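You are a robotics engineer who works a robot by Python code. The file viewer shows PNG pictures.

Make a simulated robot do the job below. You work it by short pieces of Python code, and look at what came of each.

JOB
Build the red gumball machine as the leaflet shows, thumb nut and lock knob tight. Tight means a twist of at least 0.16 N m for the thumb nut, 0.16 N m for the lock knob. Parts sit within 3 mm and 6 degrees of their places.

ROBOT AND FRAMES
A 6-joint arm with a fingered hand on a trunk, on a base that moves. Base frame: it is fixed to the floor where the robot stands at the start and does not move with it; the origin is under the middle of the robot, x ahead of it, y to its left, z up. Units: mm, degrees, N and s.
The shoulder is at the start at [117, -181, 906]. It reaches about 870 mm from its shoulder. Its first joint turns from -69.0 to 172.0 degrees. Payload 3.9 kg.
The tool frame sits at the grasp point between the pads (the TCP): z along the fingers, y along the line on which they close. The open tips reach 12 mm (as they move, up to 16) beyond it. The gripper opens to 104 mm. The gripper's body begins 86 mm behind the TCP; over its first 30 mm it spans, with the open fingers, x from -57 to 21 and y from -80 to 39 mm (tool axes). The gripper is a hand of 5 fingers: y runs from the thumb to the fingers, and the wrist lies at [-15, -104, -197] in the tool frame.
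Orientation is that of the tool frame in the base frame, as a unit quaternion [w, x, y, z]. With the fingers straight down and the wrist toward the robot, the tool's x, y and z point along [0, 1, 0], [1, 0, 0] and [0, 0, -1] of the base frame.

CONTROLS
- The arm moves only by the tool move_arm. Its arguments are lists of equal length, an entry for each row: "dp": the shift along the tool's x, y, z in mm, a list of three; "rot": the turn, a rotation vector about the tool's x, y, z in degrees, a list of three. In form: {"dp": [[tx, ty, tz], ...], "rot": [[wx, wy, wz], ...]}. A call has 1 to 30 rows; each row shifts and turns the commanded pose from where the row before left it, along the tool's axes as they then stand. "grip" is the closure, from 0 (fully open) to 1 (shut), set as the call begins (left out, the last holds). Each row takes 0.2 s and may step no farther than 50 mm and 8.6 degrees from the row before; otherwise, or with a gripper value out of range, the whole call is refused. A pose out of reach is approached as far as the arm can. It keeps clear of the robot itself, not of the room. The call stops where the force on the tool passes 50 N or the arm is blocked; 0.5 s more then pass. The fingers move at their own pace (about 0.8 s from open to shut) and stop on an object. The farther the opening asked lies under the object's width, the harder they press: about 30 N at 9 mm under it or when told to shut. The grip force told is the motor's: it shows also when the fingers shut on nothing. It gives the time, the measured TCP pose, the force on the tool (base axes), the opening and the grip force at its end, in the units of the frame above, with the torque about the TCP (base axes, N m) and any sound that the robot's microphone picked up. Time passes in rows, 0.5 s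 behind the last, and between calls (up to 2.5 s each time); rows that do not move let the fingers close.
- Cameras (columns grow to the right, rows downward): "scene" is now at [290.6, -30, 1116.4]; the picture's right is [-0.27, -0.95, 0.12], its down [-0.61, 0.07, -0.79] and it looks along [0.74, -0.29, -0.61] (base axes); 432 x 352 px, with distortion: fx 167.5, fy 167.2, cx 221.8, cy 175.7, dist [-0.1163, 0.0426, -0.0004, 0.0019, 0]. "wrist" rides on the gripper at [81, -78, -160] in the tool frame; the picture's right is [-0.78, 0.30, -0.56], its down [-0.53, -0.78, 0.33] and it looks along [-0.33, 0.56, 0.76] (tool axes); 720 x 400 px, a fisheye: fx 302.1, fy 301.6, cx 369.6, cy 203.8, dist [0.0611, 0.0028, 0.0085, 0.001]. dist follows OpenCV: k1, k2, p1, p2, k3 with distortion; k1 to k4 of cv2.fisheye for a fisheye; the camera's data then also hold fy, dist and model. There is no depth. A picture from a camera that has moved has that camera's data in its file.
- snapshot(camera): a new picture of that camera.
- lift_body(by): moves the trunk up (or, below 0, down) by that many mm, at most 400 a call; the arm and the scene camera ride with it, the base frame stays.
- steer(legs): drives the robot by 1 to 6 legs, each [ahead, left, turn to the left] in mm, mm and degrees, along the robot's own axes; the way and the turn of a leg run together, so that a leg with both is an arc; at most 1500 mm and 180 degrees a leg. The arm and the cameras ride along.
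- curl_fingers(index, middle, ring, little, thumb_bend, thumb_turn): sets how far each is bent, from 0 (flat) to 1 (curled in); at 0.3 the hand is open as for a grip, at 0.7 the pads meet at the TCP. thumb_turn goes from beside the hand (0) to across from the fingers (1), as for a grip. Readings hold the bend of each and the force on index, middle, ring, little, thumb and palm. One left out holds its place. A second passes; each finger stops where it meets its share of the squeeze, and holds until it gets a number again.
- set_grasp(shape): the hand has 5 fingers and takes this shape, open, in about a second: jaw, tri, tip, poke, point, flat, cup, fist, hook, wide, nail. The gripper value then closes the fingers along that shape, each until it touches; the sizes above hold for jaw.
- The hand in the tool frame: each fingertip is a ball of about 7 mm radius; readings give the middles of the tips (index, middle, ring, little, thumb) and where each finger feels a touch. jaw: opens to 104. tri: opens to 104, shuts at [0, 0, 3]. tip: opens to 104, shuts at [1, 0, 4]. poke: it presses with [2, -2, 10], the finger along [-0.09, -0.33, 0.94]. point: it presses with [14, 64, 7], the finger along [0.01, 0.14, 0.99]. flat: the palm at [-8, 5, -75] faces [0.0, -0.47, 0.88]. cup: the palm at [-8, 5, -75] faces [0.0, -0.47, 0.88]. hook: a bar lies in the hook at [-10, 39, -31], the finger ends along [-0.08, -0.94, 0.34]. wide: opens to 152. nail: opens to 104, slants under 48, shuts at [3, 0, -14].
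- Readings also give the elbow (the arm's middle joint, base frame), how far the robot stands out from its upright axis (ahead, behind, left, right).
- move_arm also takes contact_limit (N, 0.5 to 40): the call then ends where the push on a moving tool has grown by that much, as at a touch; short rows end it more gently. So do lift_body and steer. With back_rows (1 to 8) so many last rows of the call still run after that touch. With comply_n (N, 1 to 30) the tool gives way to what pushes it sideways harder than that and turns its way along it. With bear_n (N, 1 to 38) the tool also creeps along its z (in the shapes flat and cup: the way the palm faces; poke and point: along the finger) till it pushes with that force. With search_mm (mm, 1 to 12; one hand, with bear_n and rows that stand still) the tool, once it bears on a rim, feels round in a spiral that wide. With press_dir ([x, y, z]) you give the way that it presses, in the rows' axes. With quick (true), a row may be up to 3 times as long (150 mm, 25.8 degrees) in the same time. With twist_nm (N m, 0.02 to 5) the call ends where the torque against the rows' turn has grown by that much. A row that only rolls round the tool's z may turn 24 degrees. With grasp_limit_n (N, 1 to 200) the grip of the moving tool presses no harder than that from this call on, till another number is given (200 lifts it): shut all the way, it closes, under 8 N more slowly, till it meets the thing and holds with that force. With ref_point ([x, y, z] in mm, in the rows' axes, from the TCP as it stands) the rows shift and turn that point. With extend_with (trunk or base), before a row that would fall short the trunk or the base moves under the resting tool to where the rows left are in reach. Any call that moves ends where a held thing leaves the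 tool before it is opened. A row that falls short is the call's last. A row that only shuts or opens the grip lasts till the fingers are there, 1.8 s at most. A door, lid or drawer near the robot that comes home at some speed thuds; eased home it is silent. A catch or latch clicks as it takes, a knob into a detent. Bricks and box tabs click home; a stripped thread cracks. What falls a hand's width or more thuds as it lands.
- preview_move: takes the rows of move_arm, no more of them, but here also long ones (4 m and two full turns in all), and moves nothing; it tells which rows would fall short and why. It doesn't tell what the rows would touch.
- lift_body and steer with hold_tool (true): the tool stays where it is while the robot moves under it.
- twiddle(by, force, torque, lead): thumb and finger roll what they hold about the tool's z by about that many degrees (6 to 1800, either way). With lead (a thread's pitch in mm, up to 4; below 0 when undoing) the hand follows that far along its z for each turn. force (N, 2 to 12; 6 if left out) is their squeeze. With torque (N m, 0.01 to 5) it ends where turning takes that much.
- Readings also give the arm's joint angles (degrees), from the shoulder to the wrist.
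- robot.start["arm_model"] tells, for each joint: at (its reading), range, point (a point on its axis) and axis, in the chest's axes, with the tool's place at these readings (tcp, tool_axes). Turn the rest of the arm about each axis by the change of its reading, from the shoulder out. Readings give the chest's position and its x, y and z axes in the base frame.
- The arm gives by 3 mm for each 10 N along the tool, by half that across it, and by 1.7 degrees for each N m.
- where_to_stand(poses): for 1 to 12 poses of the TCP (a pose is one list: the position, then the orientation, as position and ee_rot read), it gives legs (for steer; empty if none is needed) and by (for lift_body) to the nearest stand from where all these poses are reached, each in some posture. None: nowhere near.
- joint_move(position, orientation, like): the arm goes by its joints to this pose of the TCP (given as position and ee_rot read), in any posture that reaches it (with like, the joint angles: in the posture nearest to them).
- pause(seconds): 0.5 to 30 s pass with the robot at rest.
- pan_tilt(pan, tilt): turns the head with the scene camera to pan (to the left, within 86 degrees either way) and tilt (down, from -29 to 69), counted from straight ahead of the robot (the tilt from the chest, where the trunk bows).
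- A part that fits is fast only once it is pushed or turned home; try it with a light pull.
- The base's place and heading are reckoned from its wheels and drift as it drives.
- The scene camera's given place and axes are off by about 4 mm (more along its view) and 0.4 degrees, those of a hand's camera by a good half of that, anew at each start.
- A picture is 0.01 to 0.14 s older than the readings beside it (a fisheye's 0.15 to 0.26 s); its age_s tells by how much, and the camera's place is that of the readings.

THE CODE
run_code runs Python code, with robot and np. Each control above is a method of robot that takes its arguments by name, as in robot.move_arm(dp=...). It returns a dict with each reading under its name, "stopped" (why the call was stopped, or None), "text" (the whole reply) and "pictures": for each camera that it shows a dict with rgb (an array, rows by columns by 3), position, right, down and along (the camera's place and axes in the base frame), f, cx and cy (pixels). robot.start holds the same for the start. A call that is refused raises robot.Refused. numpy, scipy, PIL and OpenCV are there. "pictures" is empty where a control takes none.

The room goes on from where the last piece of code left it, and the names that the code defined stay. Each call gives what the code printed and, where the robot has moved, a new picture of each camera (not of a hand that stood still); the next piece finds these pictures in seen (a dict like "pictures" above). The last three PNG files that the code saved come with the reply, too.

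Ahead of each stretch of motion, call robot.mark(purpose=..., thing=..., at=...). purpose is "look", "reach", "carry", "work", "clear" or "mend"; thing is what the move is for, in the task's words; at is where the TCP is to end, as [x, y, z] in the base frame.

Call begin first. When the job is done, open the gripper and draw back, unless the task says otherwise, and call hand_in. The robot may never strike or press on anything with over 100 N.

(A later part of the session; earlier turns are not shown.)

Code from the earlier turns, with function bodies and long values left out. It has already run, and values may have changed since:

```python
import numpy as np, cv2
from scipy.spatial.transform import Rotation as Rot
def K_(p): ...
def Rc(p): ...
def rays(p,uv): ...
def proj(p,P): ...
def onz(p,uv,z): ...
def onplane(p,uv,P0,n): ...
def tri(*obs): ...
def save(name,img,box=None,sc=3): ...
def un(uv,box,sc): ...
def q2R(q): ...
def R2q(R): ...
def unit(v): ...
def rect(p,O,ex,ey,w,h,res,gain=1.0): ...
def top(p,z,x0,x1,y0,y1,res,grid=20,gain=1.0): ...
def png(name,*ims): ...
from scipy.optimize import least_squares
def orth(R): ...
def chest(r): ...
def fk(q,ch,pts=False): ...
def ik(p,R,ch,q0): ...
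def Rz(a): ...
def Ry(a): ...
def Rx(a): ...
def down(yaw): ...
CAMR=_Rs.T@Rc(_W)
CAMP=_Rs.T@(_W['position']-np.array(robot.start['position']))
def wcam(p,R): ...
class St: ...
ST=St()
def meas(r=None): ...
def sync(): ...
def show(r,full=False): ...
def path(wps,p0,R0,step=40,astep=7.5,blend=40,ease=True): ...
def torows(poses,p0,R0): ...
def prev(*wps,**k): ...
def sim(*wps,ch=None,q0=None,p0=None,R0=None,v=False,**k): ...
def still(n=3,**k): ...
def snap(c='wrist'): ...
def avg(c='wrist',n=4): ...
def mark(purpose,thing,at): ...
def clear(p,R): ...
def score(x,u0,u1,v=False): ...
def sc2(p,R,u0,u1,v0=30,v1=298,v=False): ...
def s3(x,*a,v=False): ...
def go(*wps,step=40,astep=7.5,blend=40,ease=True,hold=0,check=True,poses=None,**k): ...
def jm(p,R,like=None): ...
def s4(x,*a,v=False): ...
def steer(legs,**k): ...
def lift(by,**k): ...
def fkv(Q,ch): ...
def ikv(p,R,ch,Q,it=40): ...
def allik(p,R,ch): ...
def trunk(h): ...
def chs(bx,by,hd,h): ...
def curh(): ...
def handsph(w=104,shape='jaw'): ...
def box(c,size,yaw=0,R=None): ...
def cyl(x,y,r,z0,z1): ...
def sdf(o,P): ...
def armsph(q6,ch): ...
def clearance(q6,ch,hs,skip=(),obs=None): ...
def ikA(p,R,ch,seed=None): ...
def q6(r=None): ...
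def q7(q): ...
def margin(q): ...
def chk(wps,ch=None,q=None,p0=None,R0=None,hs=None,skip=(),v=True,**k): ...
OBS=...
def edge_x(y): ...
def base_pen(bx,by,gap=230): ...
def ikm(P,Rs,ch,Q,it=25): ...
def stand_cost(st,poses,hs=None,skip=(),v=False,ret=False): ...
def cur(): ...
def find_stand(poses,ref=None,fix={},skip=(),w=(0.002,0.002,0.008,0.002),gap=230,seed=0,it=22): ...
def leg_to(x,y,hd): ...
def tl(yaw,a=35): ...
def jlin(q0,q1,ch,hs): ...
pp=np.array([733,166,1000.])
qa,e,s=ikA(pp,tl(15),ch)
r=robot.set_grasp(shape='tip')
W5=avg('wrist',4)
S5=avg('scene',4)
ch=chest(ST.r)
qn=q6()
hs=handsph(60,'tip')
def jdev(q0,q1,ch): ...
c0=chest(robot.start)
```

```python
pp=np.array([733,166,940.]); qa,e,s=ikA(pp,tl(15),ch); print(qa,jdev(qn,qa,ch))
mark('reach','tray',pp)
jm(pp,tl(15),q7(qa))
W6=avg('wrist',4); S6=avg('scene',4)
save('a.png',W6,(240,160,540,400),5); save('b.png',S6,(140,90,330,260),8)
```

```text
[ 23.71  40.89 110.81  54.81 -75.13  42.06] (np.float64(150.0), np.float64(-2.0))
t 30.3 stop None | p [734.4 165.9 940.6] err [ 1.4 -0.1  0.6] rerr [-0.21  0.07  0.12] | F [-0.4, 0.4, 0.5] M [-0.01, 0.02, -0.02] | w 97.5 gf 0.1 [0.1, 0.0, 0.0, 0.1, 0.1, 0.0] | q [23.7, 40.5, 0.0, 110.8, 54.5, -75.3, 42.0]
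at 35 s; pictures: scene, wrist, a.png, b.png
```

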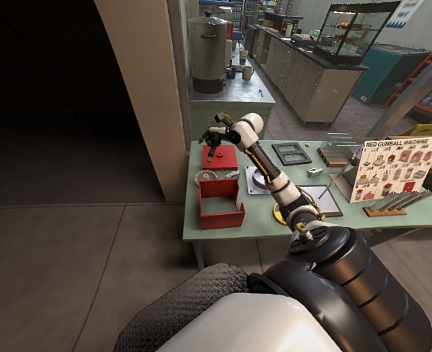

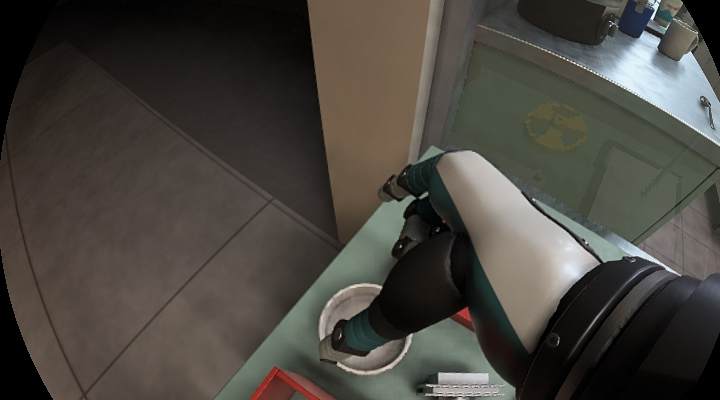

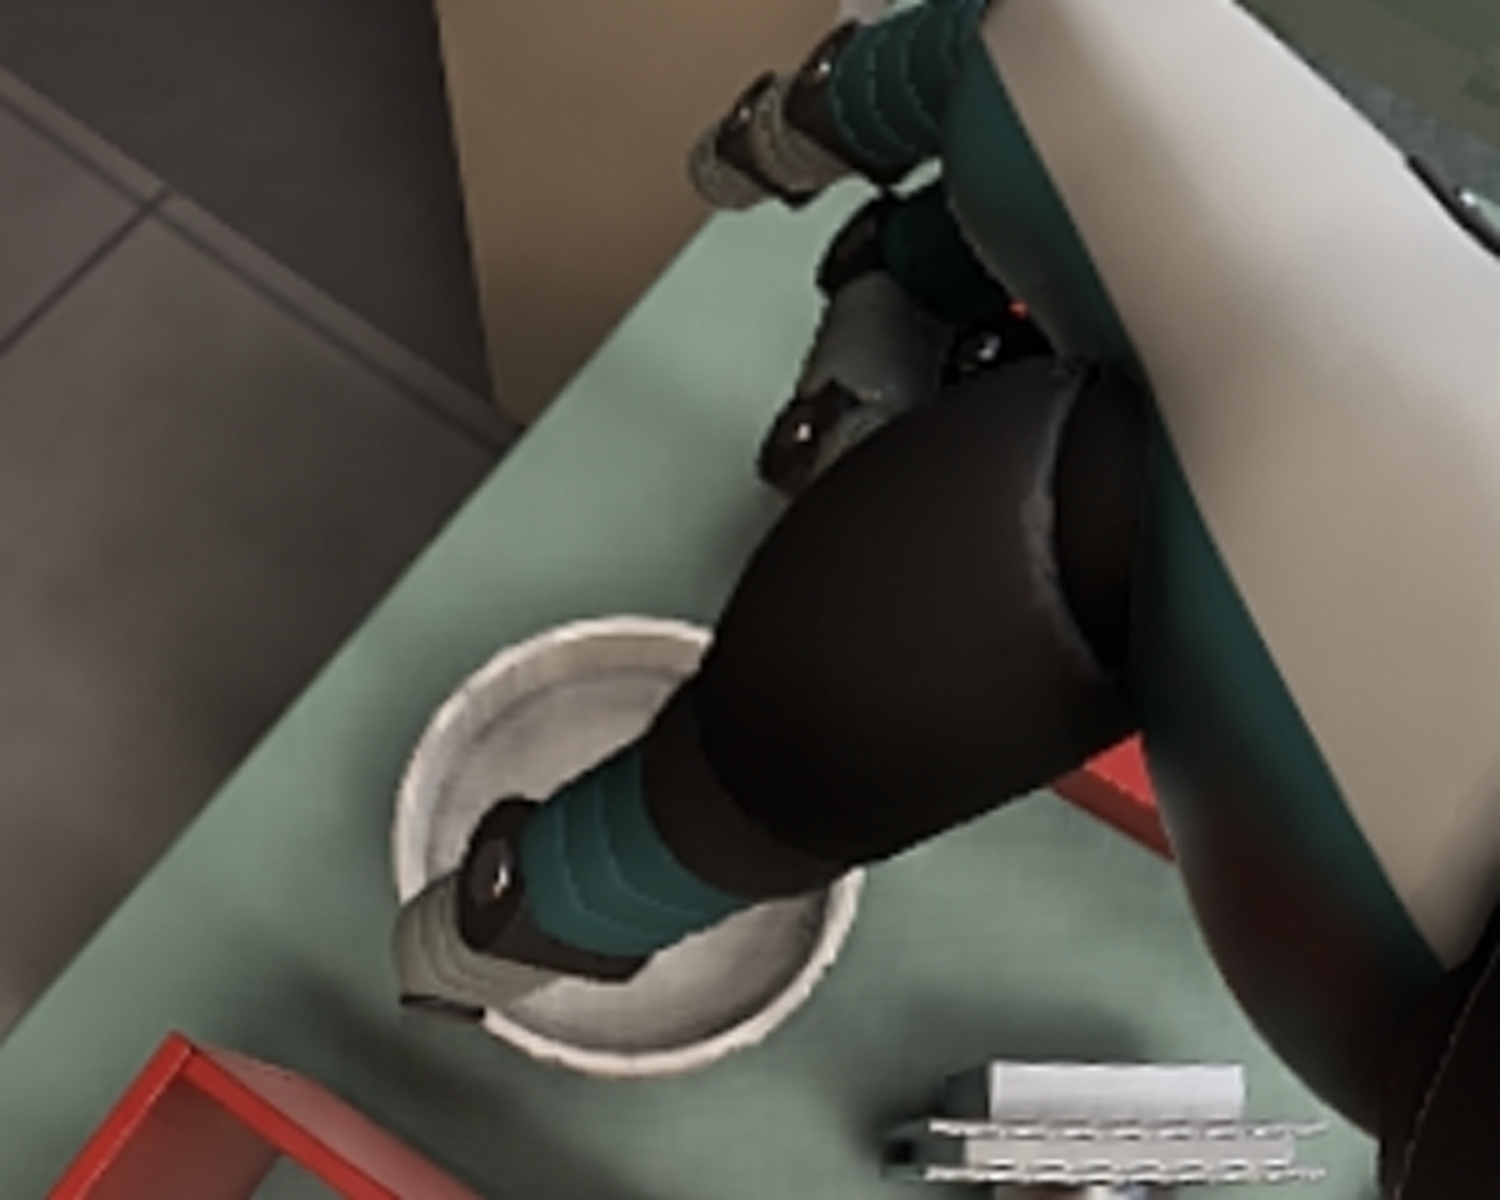

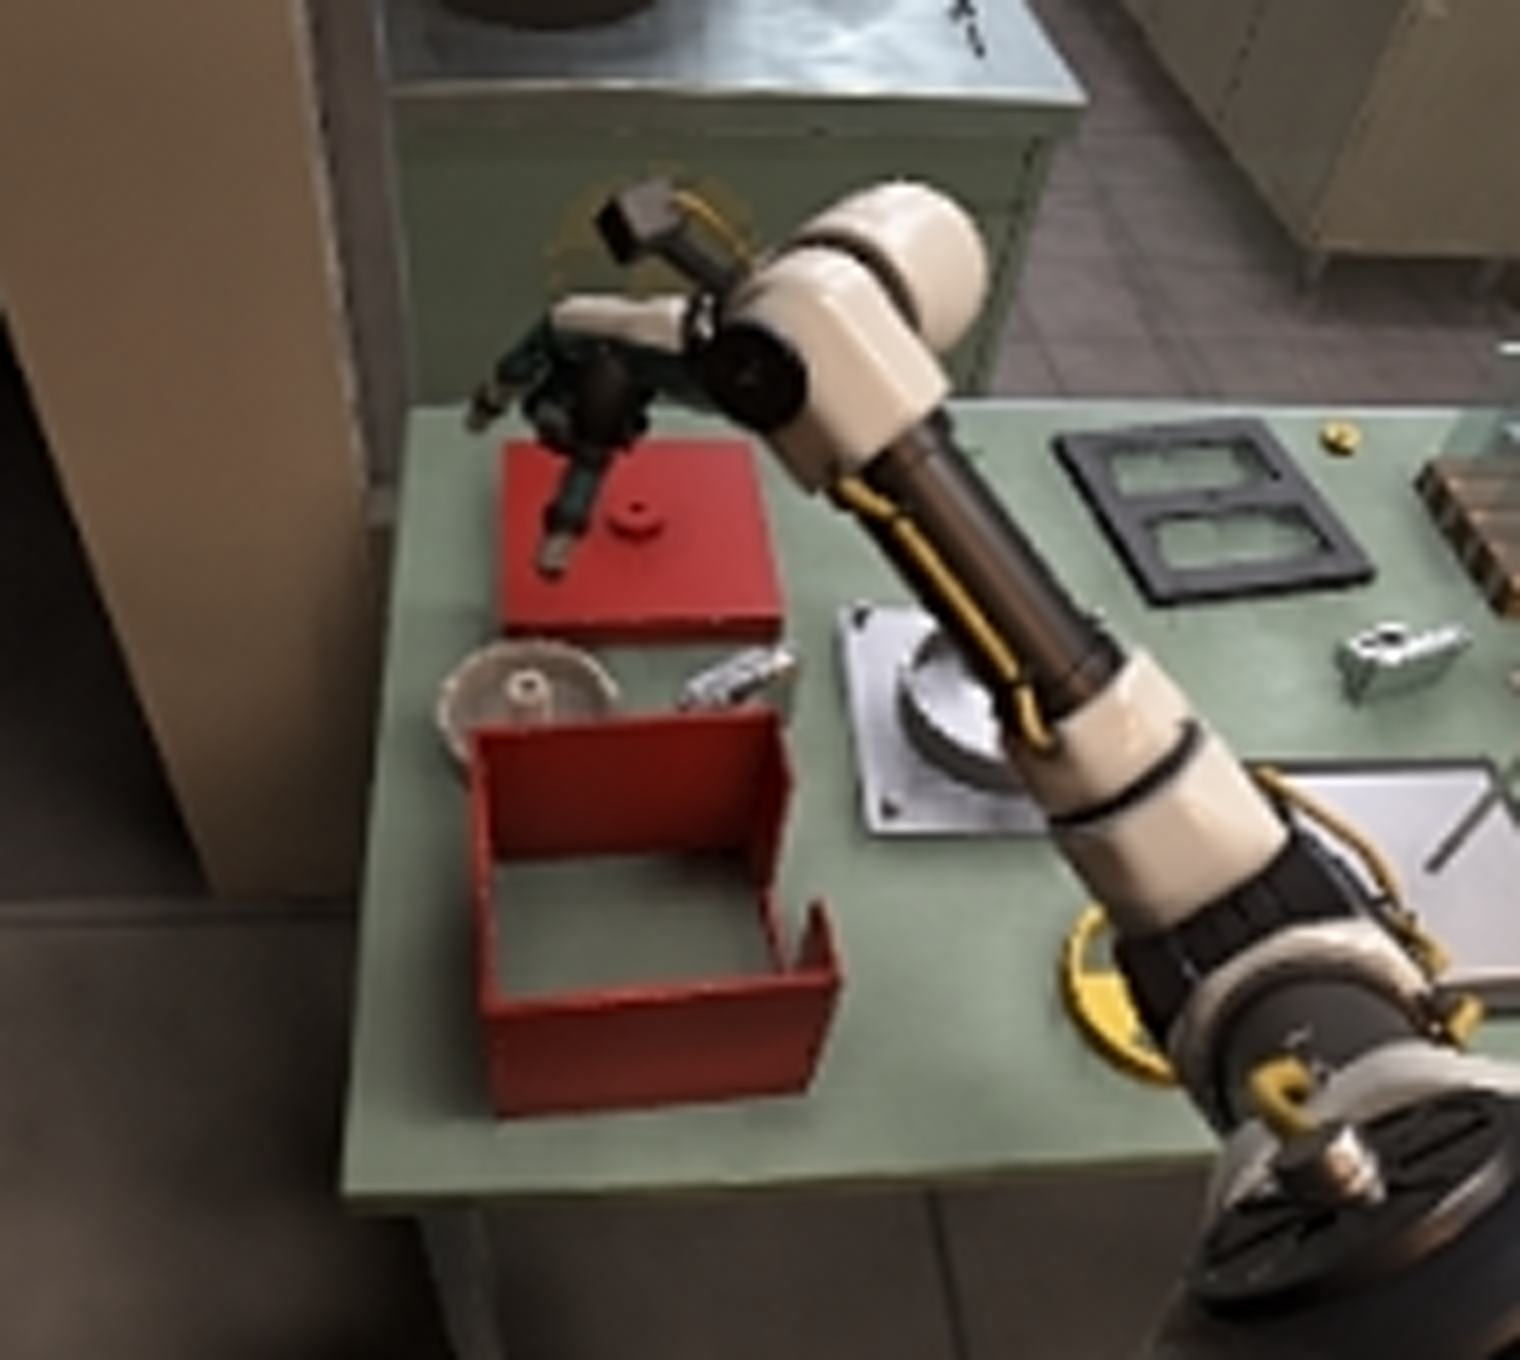

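```python
lib7=r'''
from scipy.ndimage import map_coordinates, gaussian_filter, gaussian_filter1d
def circ(c,r,R=np.eye(3),a0=0,a1=360,n=None):
    n=n or max(12,int(abs(a1-a0)/360*2*np.pi*r/2.0)); a=np.radians(np.linspace(a0,a1,n))
    return np.asarray(c,float)+np.stack([r*np.cos(a),r*np.sin(a),0*a],1)@R.T
def seg(a,b,n=30,m=0.06):
    t=np.linspace(m,1-m,n)[:,None]; return np.asarray(a,float)*(1-t)+np.asarray(b,float)*t
def pmask(polys,shape=(400,720)):
    m=np.zeros(shape,np.uint8)
    for p in polys: cv2.fillPoly(m,[np.array(p,np.int32)],1)
    return m
def edges(p,P,rad,pol=0,mask=None,thr=4,ch=None):
    uv=proj(p,P); t=np.gradient(uv,axis=0); t/=np.linalg.norm(t,axis=1)[:,None]+1e-9; n=np.c_[t[:,1],-t[:,0]]
    s=np.arange(-rad-1.5,rad+1.51,0.25); img=p['rgb'].astype(float)
    if ch is not None: img=(img@np.asarray(ch,float))[...,None]
    H,W=img.shape[:2]; prof=0
    for o in(-1,0,1):
        X=uv[:,None]+s[None,:,None]*n[:,None]+o*t[:,None]
        prof=prof+np.stack([map_coordinates(img[...,c],[X[...,1],X[...,0]],order=1,mode='nearest') for c in range(img.shape[2])],-1)/3
    g=gaussian_filter1d(prof,2.0,axis=1,order=1)*4
    g=np.sqrt((g**2).mean(-1)) if pol==0 else pol*g.mean(-1)
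    ok=np.abs(s)<=rad; gg=np.where(ok,g*np.exp(-0.25*(s/rad)**2),-1); k=gg.argmax(1); i=np.arange(len(k))
    a,b,c=g[i,k-1],g[i,k],g[i,k+1]; good=(b>=a)&(b>=c)&(b>thr)
    d=s[k]+0.25*np.clip(0.5*(a-c)/np.minimum(a-2*b+c,-1e-6),-1,1); E=uv+d[:,None]*n
    good&=(uv[:,0]>3)&(uv[:,0]<W-4)&(uv[:,1]>3)&(uv[:,1]<H-4)
    if mask is None: mask=p.get('mask')
    if mask is not None:
        ii=np.clip(uv,0,[W-1,H-1]).astype(int); good&=mask[ii[:,1],ii[:,0]]==0
    return E,n,good
def fit(model,x0,views,rads=(5,3,2,1.5),sig=None,v=True,thr=4,extra=None):
    """model(x,i) -> list of curves (P or (P,pol) or (P,pol,channel)) for view i; sig: prior widths"""
    x=np.array(x0,float); x0=x.copy(); sig=np.full(len(x),1e3) if sig is None else np.array(sig,float)
    def cv(x,i): return [c if isinstance(c,tuple) else (c,0) for c in model(x,i)]
    for rad in rads:
        D=[[edges(p,c[0],rad,c[1],thr=thr,ch=c[2] if len(c)>2 else None) for c in cv(x,i)] for i,p in enumerate(views)]
        def f(x,split=False):
            r=[]
            for i,p in enumerate(views):
                r.append(np.concatenate([((proj(p,c[0])-E)*n).sum(1)[g] for c,(E,n,g) in zip(cv(x,i),D[i])]+[np.zeros(0)]))
            if split: return r
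            return np.concatenate(r+[(x-x0)/sig*0.5]+([extra(x)] if extra else []))
        s=least_squares(f,x,loss='cauchy',f_scale=max(0.4,rad/5),x_scale='jac'); x=s.x
    if v:
        r=f(x,True); cov=np.linalg.pinv(s.jac.T@s.jac)
        print('x',x,'\n sd',np.sqrt(np.diag(cov))*0.6,'n',[len(a) for a in r],'mad',[round(float(np.median(np.abs(a))),2) if len(a) else None for a in r])
    return x
def over(p,curves,box=None,sc=4,pts=None,gain=1.0,dot=1):
    if box is None:
        U=np.concatenate([proj(p,c[0] if isinstance(c,tuple) else c) for c in curves]); H,W=p['rgb'].shape[:2]
        box=(max(0,int(U[:,0].min())-15),max(0,int(U[:,1].min())-15),min(W,int(U[:,0].max())+15),min(H,int(U[:,1].max())+15))
    x0,y0,x1,y1=box; im=cv2.resize(p['rgb'][y0:y1,x0:x1],None,fx=sc,fy=sc,interpolation=cv2.INTER_CUBIC)
    if gain!=1: im=(255*(im/255.)**(1/gain)).astype(np.uint8)
    cols=[(0,255,255),(255,0,255),(0,80,255),(255,255,0),(0,255,0),(255,128,0)]
    for k,c in enumerate(curves):
        U=(proj(p,c[0] if isinstance(c,tuple) else c)-[x0,y0]+0.5)*sc-0.5
        for u in U: cv2.circle(im,(int(u[0]*8),int(u[1]*8)),8*dot,cols[k%6],-1,cv2.LINE_AA,3)
    if pts is not None:
        for u in (proj(p,pts)-[x0,y0]+0.5)*sc-0.5: cv2.drawMarker(im,(int(round(u[0])),int(round(u[1]))),(255,0,0),cv2.MARKER_CROSS,12,1)
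    print('box',box,'sc',sc)
    return im
def tipsW(r=None):
    p,R=meas(r); return np.array((r or ST.r)['fingertips'])@R.T+p
'''
open('lib7.py','w').write(lib7); exec(lib7)
TIPM=pmask([[(374,185),(445,148),(482,148),(600,254),(720,250),(720,400),(505,400),(470,310),(412,337),(370,358),(340,366),(316,364),(316,338),(340,317),(372,300),(385,272),(390,245),(400,205)]])
for w in(W5,W6): w['mask']=TIPM
m=lambda x,i:[(circ(x[:3],x[3],n=120),1)]
x=fit(m,[733,166,767,54],[W5,W6],sig=[10,10,5,5])
png('a.png',over(W5,m(x,0),sc=6),over(W6,m(x,1),sc=6,pts=tipsW()))
x=fit(m,[733,166,767,54],[W5,W6,S6],sig=[10,10,5,5],rads=(3,2,1.5,1))
```

```text
x [725.55 161.35 781.05  51.79] 
 sd [0.89 0.61 5.21 0.76] n [53, 58] mad [0.22, 0.16]
box (309, 282, 420, 391) sc 6
box (303, 268, 427, 389) sc 6
x [735.66 164.83 766.49  55.29] 
 sd [0.59 0.31 1.35 0.41] n [15, 4, 72] mad [0.13, 0.25, 0.06]
at 35 s; pictures: a.png
```

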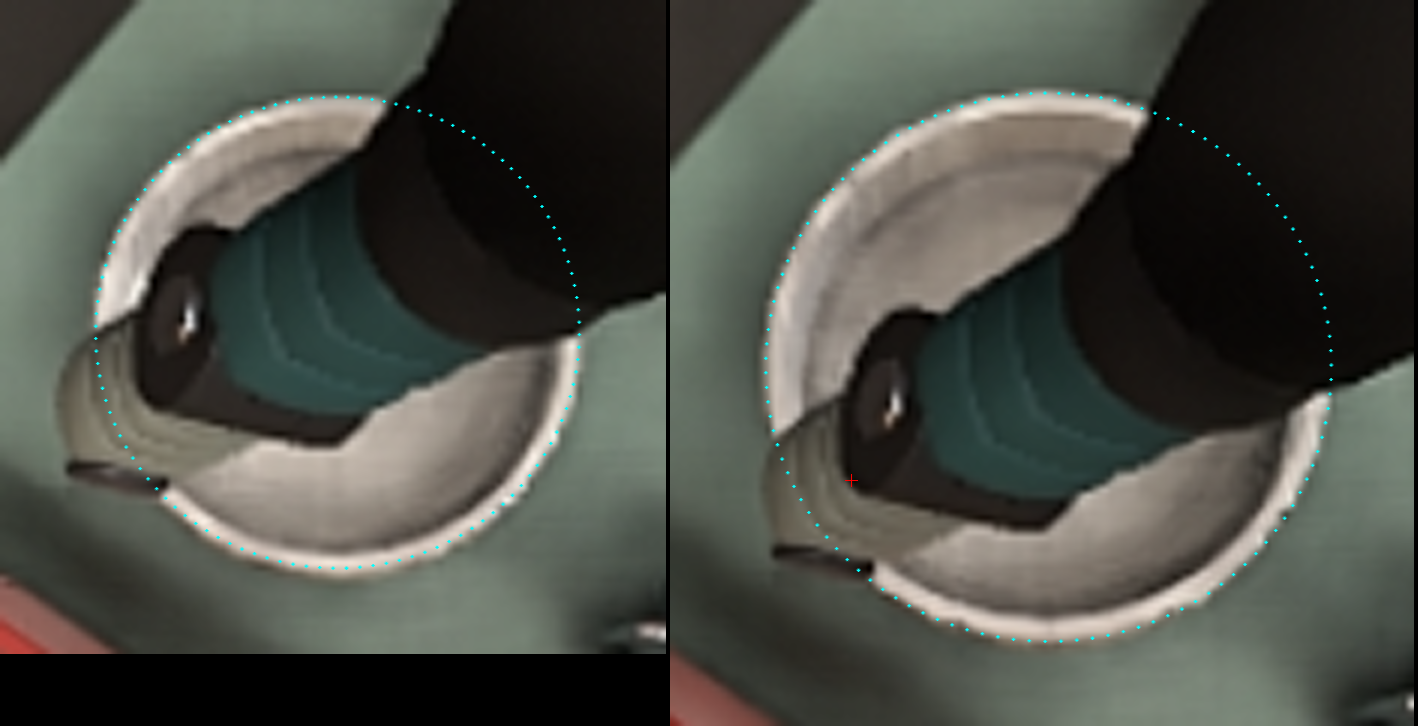

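```python
mark('reach','tray',[727,163,835])
go((np.array([727,163,835.]),tl(15)),hold=1)
W7=avg('wrist',4); S7=avg('scene',4); W7['mask']=TIPM
x=fit(m,[726,162,770,54],[W5,W6,W7],sig=[10,10,8,5])
png('a.png',over(W7,m(x,0),(260,160,560,400),sc=5,pts=tipsW())); save('b.png',S7,(160,120,290,230),10)
```

```text
t 36.9 stop None | p [727.  162.9 832.4] err [ 0.  -0.1 -2.6] rerr [-0.12 -0.    0.09] | F [0.5, 0.5, -0.1] M [0.0, 0.03, 0.0] | w 97.5 gf 0.1 [0.1, 0.0, 0.0, 0.1, 0.0, 0.0] | q [14.9, 34.6, 0.0, 103.8, 50.5, -64.1, 32.4]
   > joints allow a turn about the tool's z of: [80.0, -100.0]
x [725.4  161.05 782.37  51.71] 
 sd [0.44 0.3  2.23 0.35] n [56, 57, 3] mad [0.18, 0.17, 0.16]
box (260, 160, 560, 400) sc 5
at 41 s; pictures: scene, wrist, a.png, b.png
```

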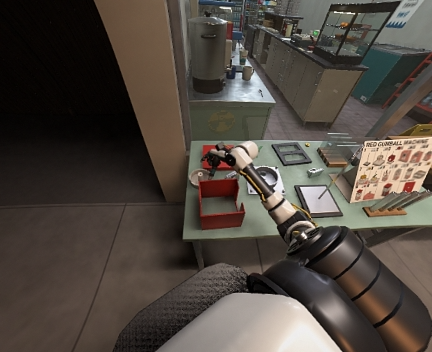

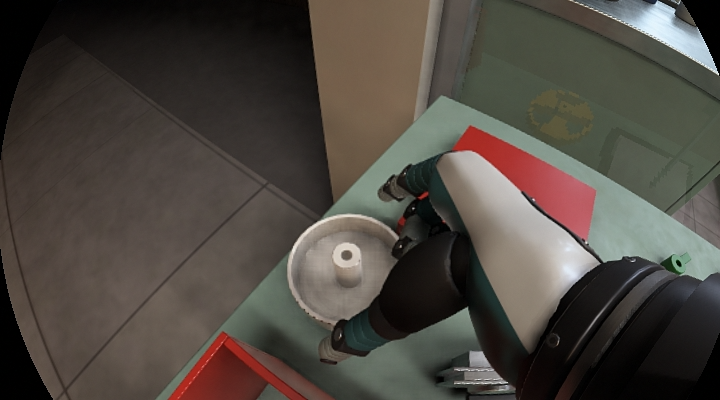

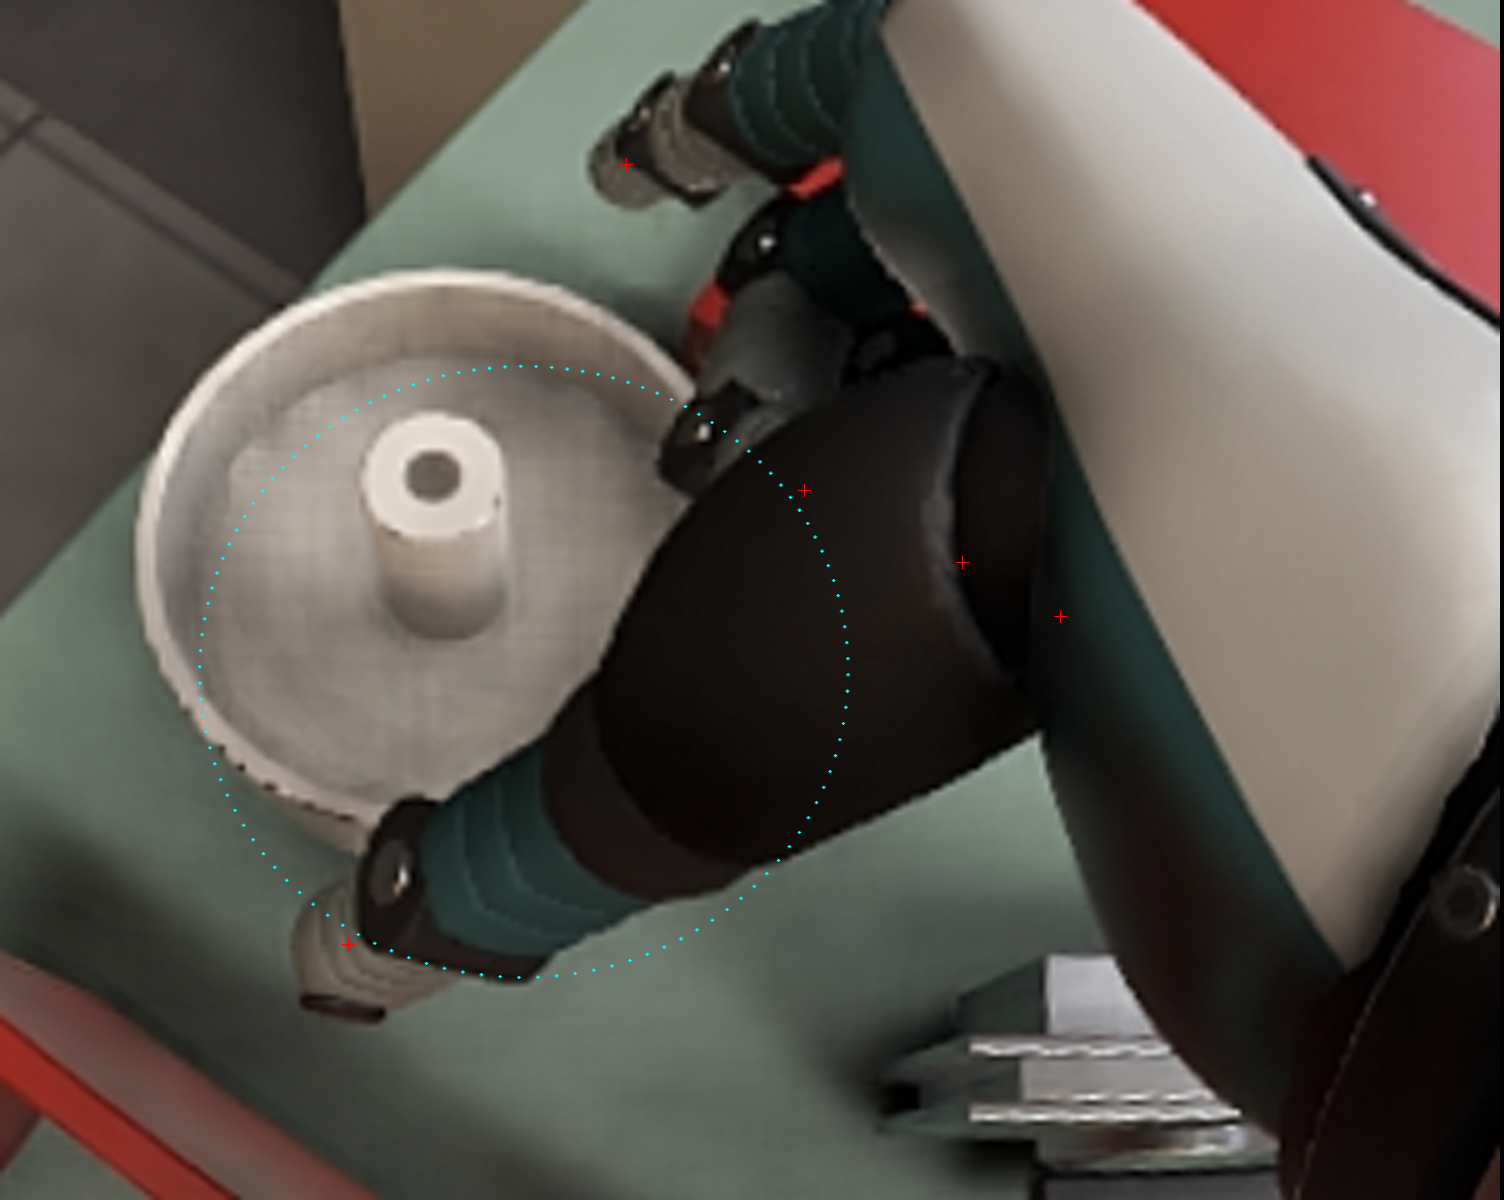

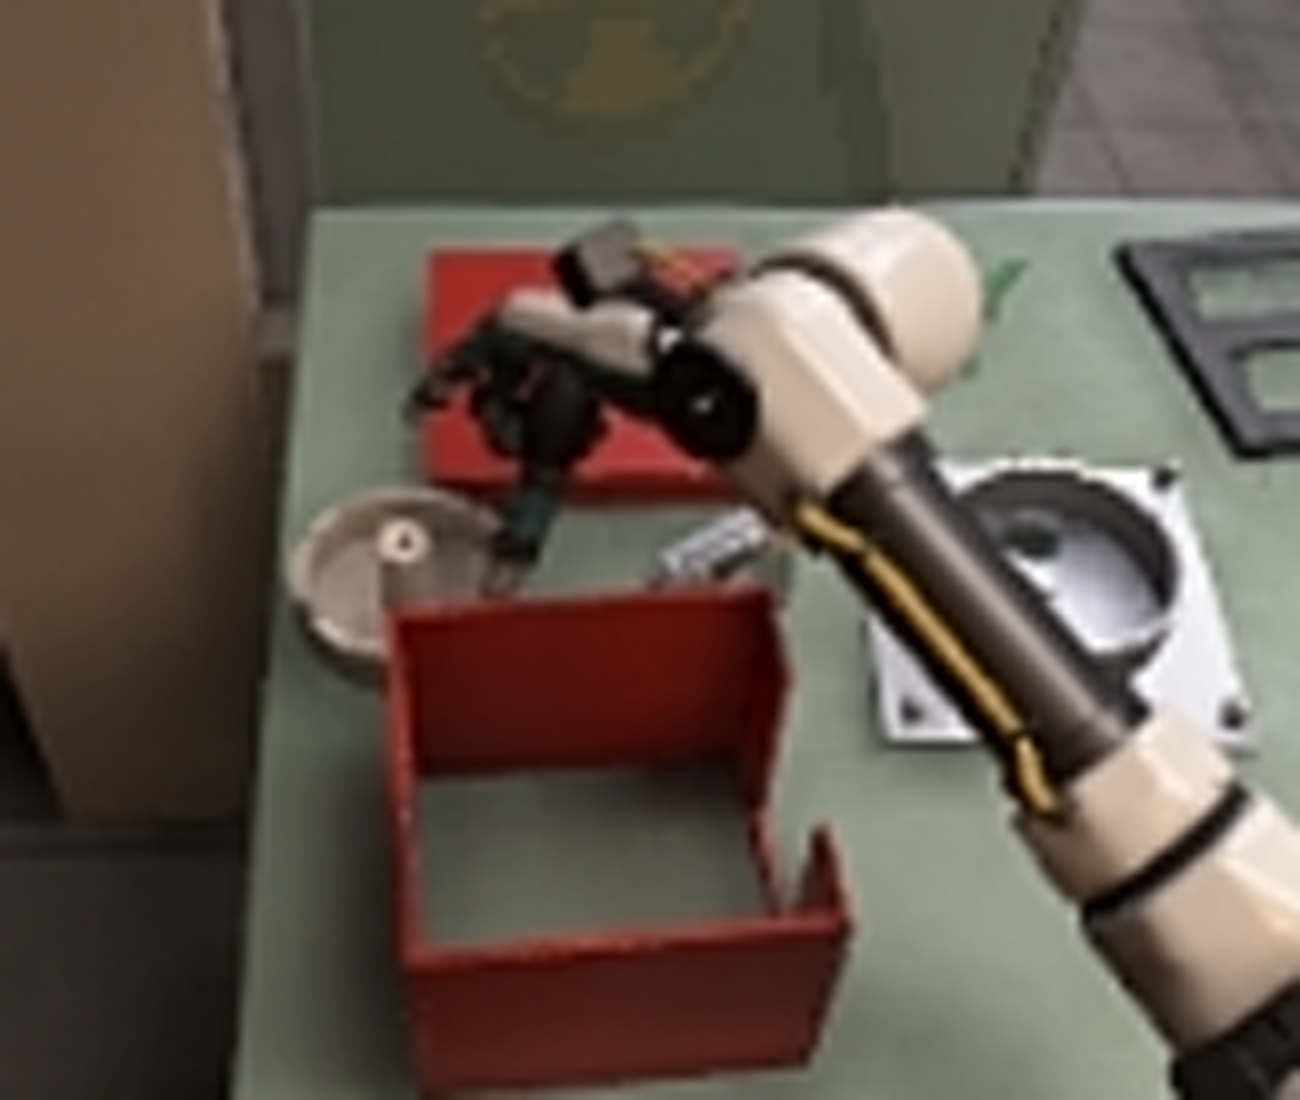

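```python
bx_=(180,140,250,205)
png('a.png',over(S6,[],bx_,11,gain=1.3),over(S7,[],bx_,11,gain=1.3))
print(S6['position'],S7['position'],ST.r['text'])
b7=((260,160),5)
hub=tri((W7,un((433,474),*b7)),(S7,un((404,541),(160,120),10))); print(hub)
print(onz(W7,un((433,474),*b7),790),onz(S7,un((404,541),(160,120),10),790),onz(S6,un((526,684),(140,90),8),790))
poses=path([(np.array([727,163,835.]),tl(15))],np.array([733,166,940.]),tl(15)); print([p for p,_ in poses])
```

```text
box (180, 140, 250, 205) sc 11
box (180, 140, 250, 205) sc 11
[ 213.5  182.6 1383.4] [ 213.4  182.6 1383.4] time_s: 36.9
position: [727.0, 162.9, 832.4]
ee_rot: [-0.238, 0.58, 0.757, 0.182]
force: [0.5, 0.5, -0.1]
moment: [0.0, 0.03, 0.0]
width: 97.5
finger_force: 0.1
shape: tip
bend: [0.31, 0.93, 0.95, 0.96, 0.3, 0.97]
finger forces: [0.1, 0.0, 0.0, 0.1, 0.0, 0.0]
fingertips: [[0.5, 58.7, 1.6], [-9.0, -3.9, -46.5], [-25.1, -6.7, -55.9], [-36.1, -9.2, -61.2], [0.4, -59.7, 1.9]]
joint angles: [14.9, 34.6, 0.0, 103.8, 50.5, -64.1, 32.4]
elbow: [371.1, -94.7, 909.6]
joints allow a turn about the tool's z of: [80.0, -100.0]
trunk travel left (down, up): [-280.0, 177.0]
robot x, y, heading: [104.8, 181.3, 27.4]
stands out: [611.0, 325.0, 284.0, 448.0]
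chest position: [99.3, 175.6, 1178.2]
chest axes: [[0.883, 0.4619, -0.0832], [-0.4634, 0.8861, 0.0016], [0.0745, 0.0372, 0.9965]]
head pan, tilt: [-35.0, 45.0]
(array([741.07, 189.44, 791.05]), [2.0, 2.0])
[740.24 187.94 790.  ] [743.66 191.03 790.  ] [732.63 166.38 790.  ]
[array([732. , 165.5, 922.5]), array([730. , 164.5, 887.5]), array([728. , 163.5, 852.5]), array([727., 163., 835.])]
at 41 s; pictures: a.png
```

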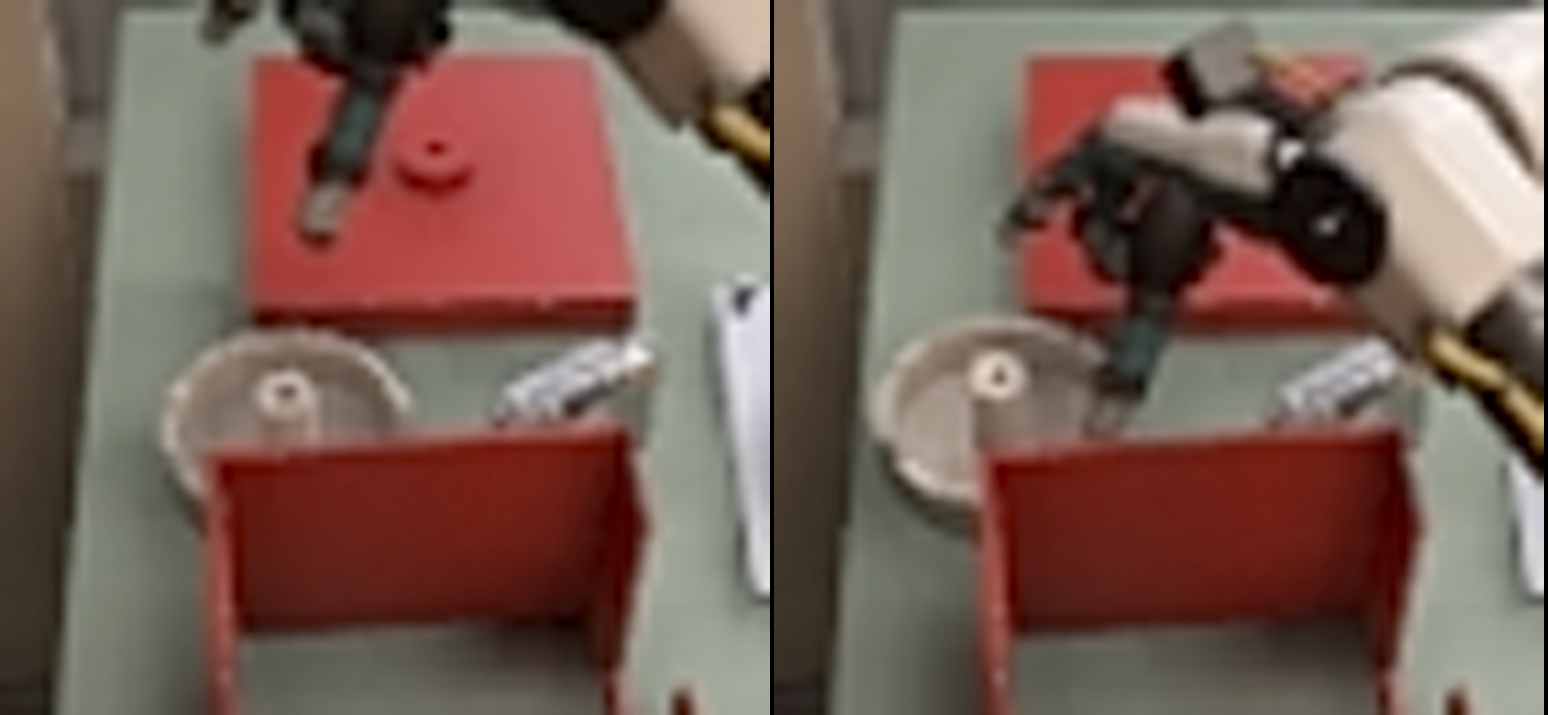

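```python
r=robot.snapshot(camera='wrist'); print(r['text'][:200]); W8=avg('wrist',4); W8['mask']=TIPM
print(np.abs(W8['rgb'].astype(int)-W7['rgb'])[200:330,280:400].mean())
def mt(x,i):
    cx,cy,zr,R,zh,rh,ri=x
    a=np.degrees(np.arctan2(cy-W8['position'][1],cx-W8['position'][0]))
    return [(circ([cx,cy,zr],R,a0=a-95,a1=a+95,n=70),0),(circ([cx,cy,zr],R-2.5,n=100),0),(circ([cx,cy,zh],rh,n=40),0),(circ([cx,cy,zh],ri,n=20),0)]
x=fit(mt,[740,188,767,54,790,11,4.5],[W8],sig=[10,10,0.01,5,10,2,2],rads=(4,2,1.5,1))
png('a.png',over(W8,mt(x,0),(270,190,420,350),sc=7))
print(W8['position'],W7['position'])
```

```text
taken
5.203931623931624
x [739.79 187.59 767.    55.41 790.63  11.37   4.52] 
 sd [0.19 0.2  0.01 0.2  0.58 0.16 0.14] n [86] mad [0.19]
box (270, 190, 420, 350) sc 7
[ 658.6  116.9 1012.1] [ 658.6  116.9 1012.2]
at 45 s; pictures: a.png
```

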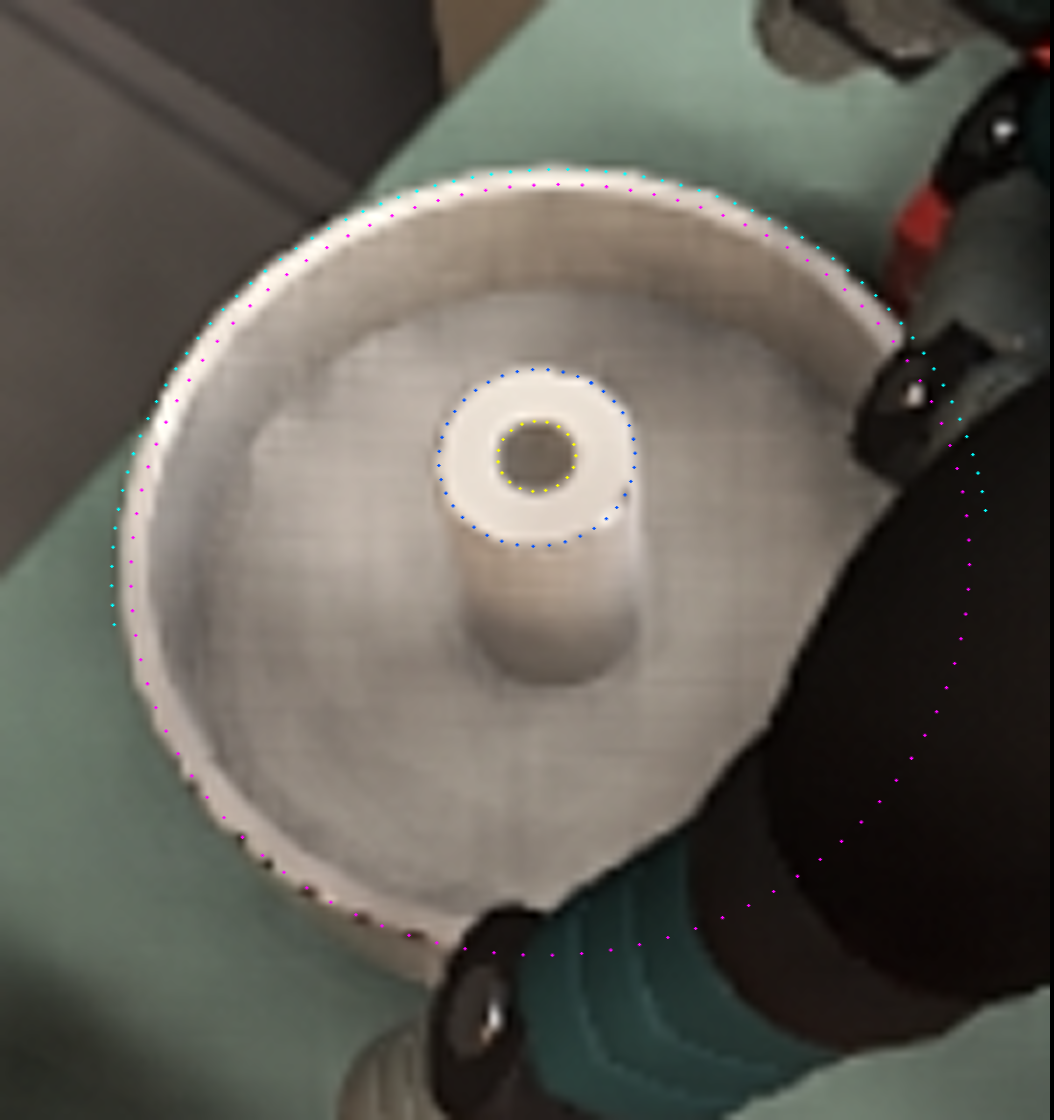

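```python
def tcp_of(w):
    R=Rc(w)@CAMR.T; return w['position']-R@CAMP,R
print(tcp_of(W8)[0])
R=tl(15); hubc=np.array([739.8,187.6,782.]); pg=hubc-R@np.array([0.5,0,6])
OBS['tray']=cyl(740,188,55,740,767)
chk([(pg+[0,0,25],R),(pg,R)],hs=handsph(55,'tip'),blend=15)
mark('reach','tray',pg)
go((pg+[0,0,25],R),(pg,R),blend=15,step=14,grip=0.5,hold=1)
print(ST.r['fingertips'],tipsW()[[0,4]])
W9=avg('wrist',4); S9=avg('scene',4)
png('a.png',over(W9,mt(x,0),(270,170,450,350),sc=6,pts=tipsW())); save('b.png',S9,(160,120,290,230),10)
```

```text
[726.63 160.11 836.51]
err 0.0 sv 84 margin 40 dq 5 q [ 18.  27.  95.  46. -62.  25.] {'tray': (11, 37), 'body': (16, 45), 'lid': (28, 20), 'coin': (30, 33)}
t 47.9 stop None | p [740.3 183.3 787.3] err [-0.5  -0.58  0.67] rerr [-0.21  0.07  0.12] | F [-0.1, -0.8, 0.4] M [0.0, 0.02, 0.04] | w 52.5 gf 0.1 [0.0, 0.0, 0.0, 0.0, 0.1, 0.1] | q [18.1, 26.8, 0.0, 94.4, 46.5, -61.9, 24.8]
   > joints allow a turn about the tool's z of: [100.0, -80.0]
[[0.0, 32.5, 3.8], [-9.0, -3.9, -46.5], [-25.1, -6.7, -55.9], [-37.3, -8.1, -62.2], [0.2, -33.2, 2.9]] [[771.1  193.87 784.11]
 [707.77 176.4  785.1 ]]
box (270, 170, 450, 350) sc 6
at 48 s; pictures: scene, wrist, a.png, b.png
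```

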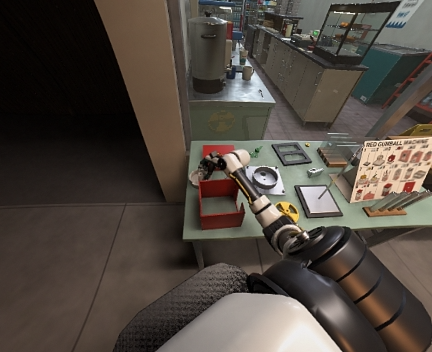

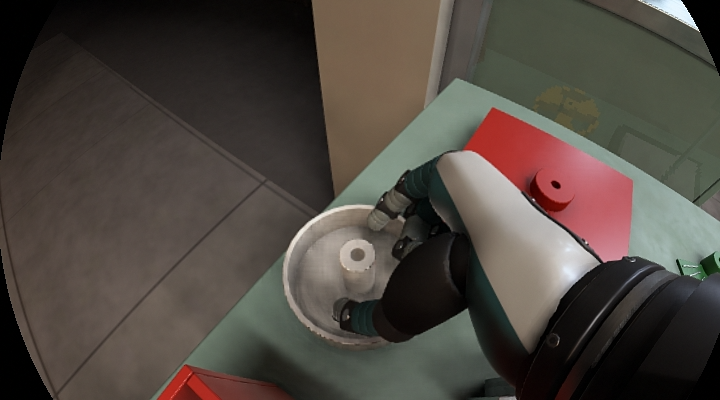

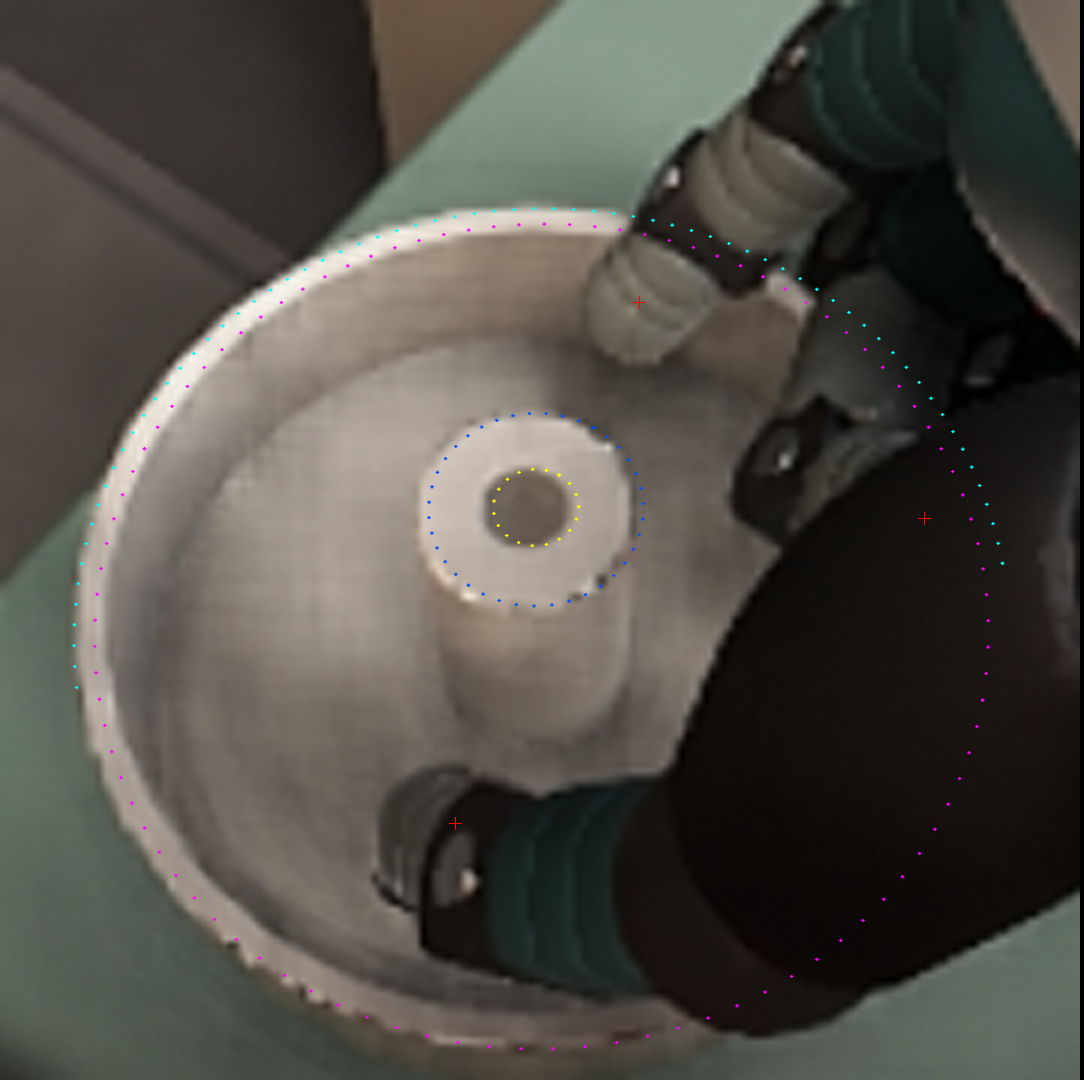

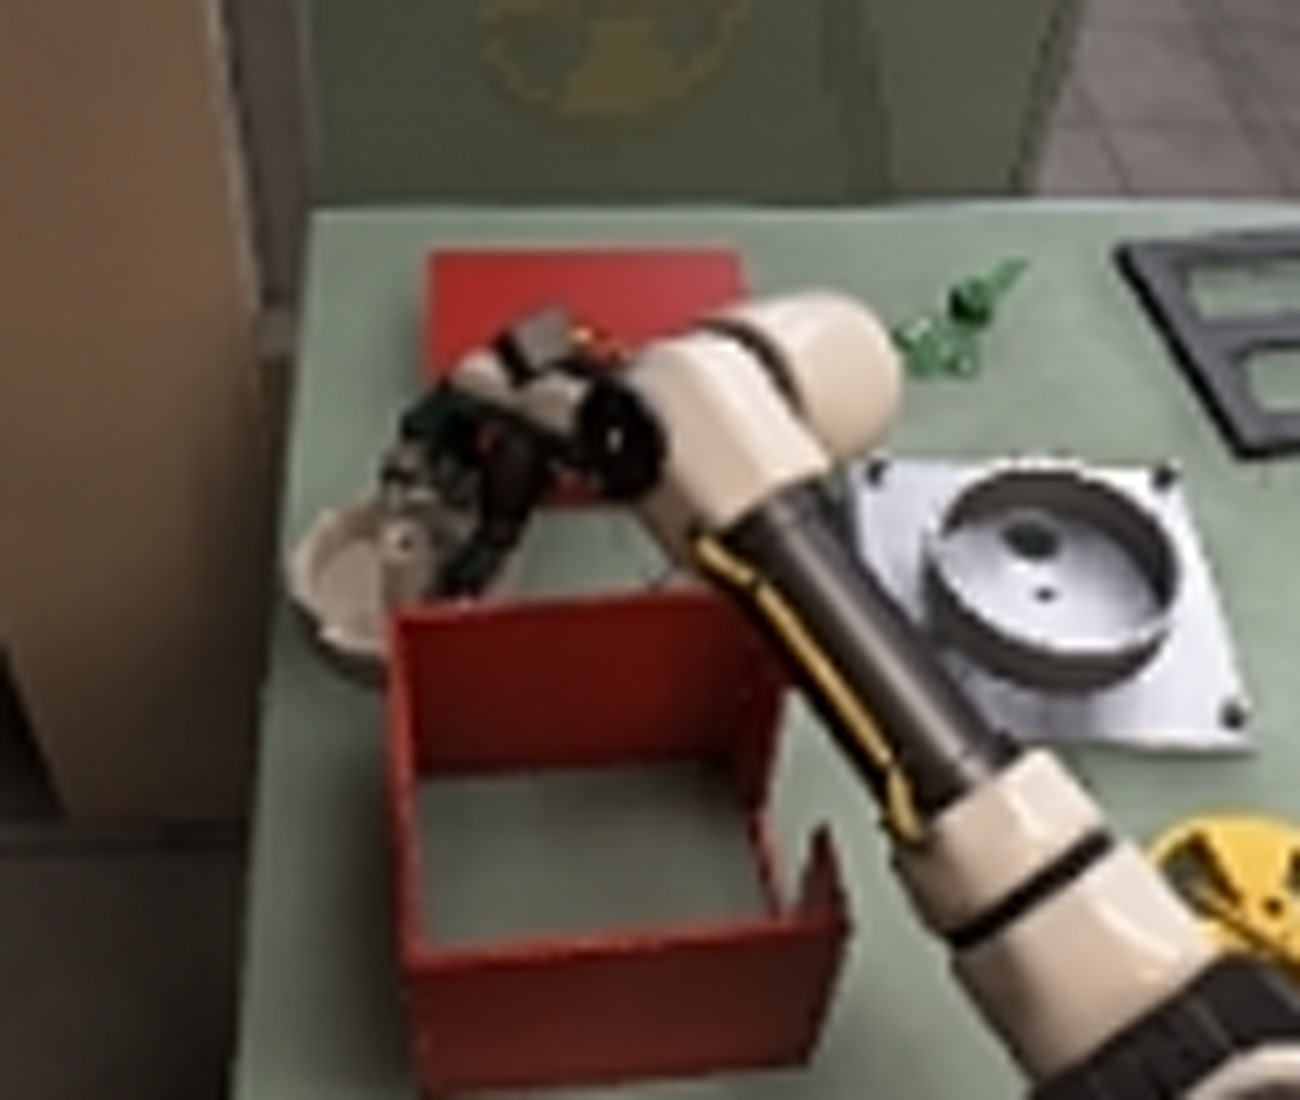

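```python
print(tcp_of(W9)[0],ST.r['position'],tcp_of(W6)[0],tcp_of(W5)[0],tcp_of(seen['wrist'])[0],tcp_of(ST.r['pictures']['wrist'])[0] if ST.r['pictures'] else None)
print(np.degrees(Rot.from_matrix(tcp_of(W9)[1]@ST.R.T).as_rotvec()))
W9['mask']=pmask([[(365,205),(400,170),(445,148),(482,148),(600,254),(720,250),(720,400),(505,400),(470,310),(412,345),(340,338),(328,315),(338,295),(380,295),(388,245),(368,235)]])
def mt(x,i):
    cx,cy,zr,R,zh,rh,ri=x
    return [(circ([cx,cy,zr],R,a0=-10,a1=140,n=60),1),(circ([cx,cy,zr],R-3,a0=-10,a1=140,n=60),-1),(circ([cx,cy,zh],rh,n=40),0),(circ([cx,cy,zh],ri,n=20),0)]
x=fit(mt,[740,188,767,55,790,11,4.5],[W8,W9],sig=[10,10,10,5,10,2,2],rads=(3,2,1.5,1))
png('a.png',over(W8,mt(x,0),(270,190,420,350),sc=5),over(W9,mt(x,0),(270,190,420,350),sc=5))
```

```text
[739.35 181.8  788.97] [740.3, 183.3, 787.3] [732.75 165.24 940.69] [ 732.11  163.85 1002.29] [739.35 181.8  788.97] None
[0.13 0.16 0.05]
x [743.26 191.35 759.07  55.58 780.43  11.75   4.81] 
 sd [1.46 1.16 4.36 1.09 3.84 0.25 0.16] n [92, 74] mad [0.17, 0.16]
box (270, 190, 420, 350) sc 5
box (270, 190, 420, 350) sc 5
at 48 s; pictures: a.png
```

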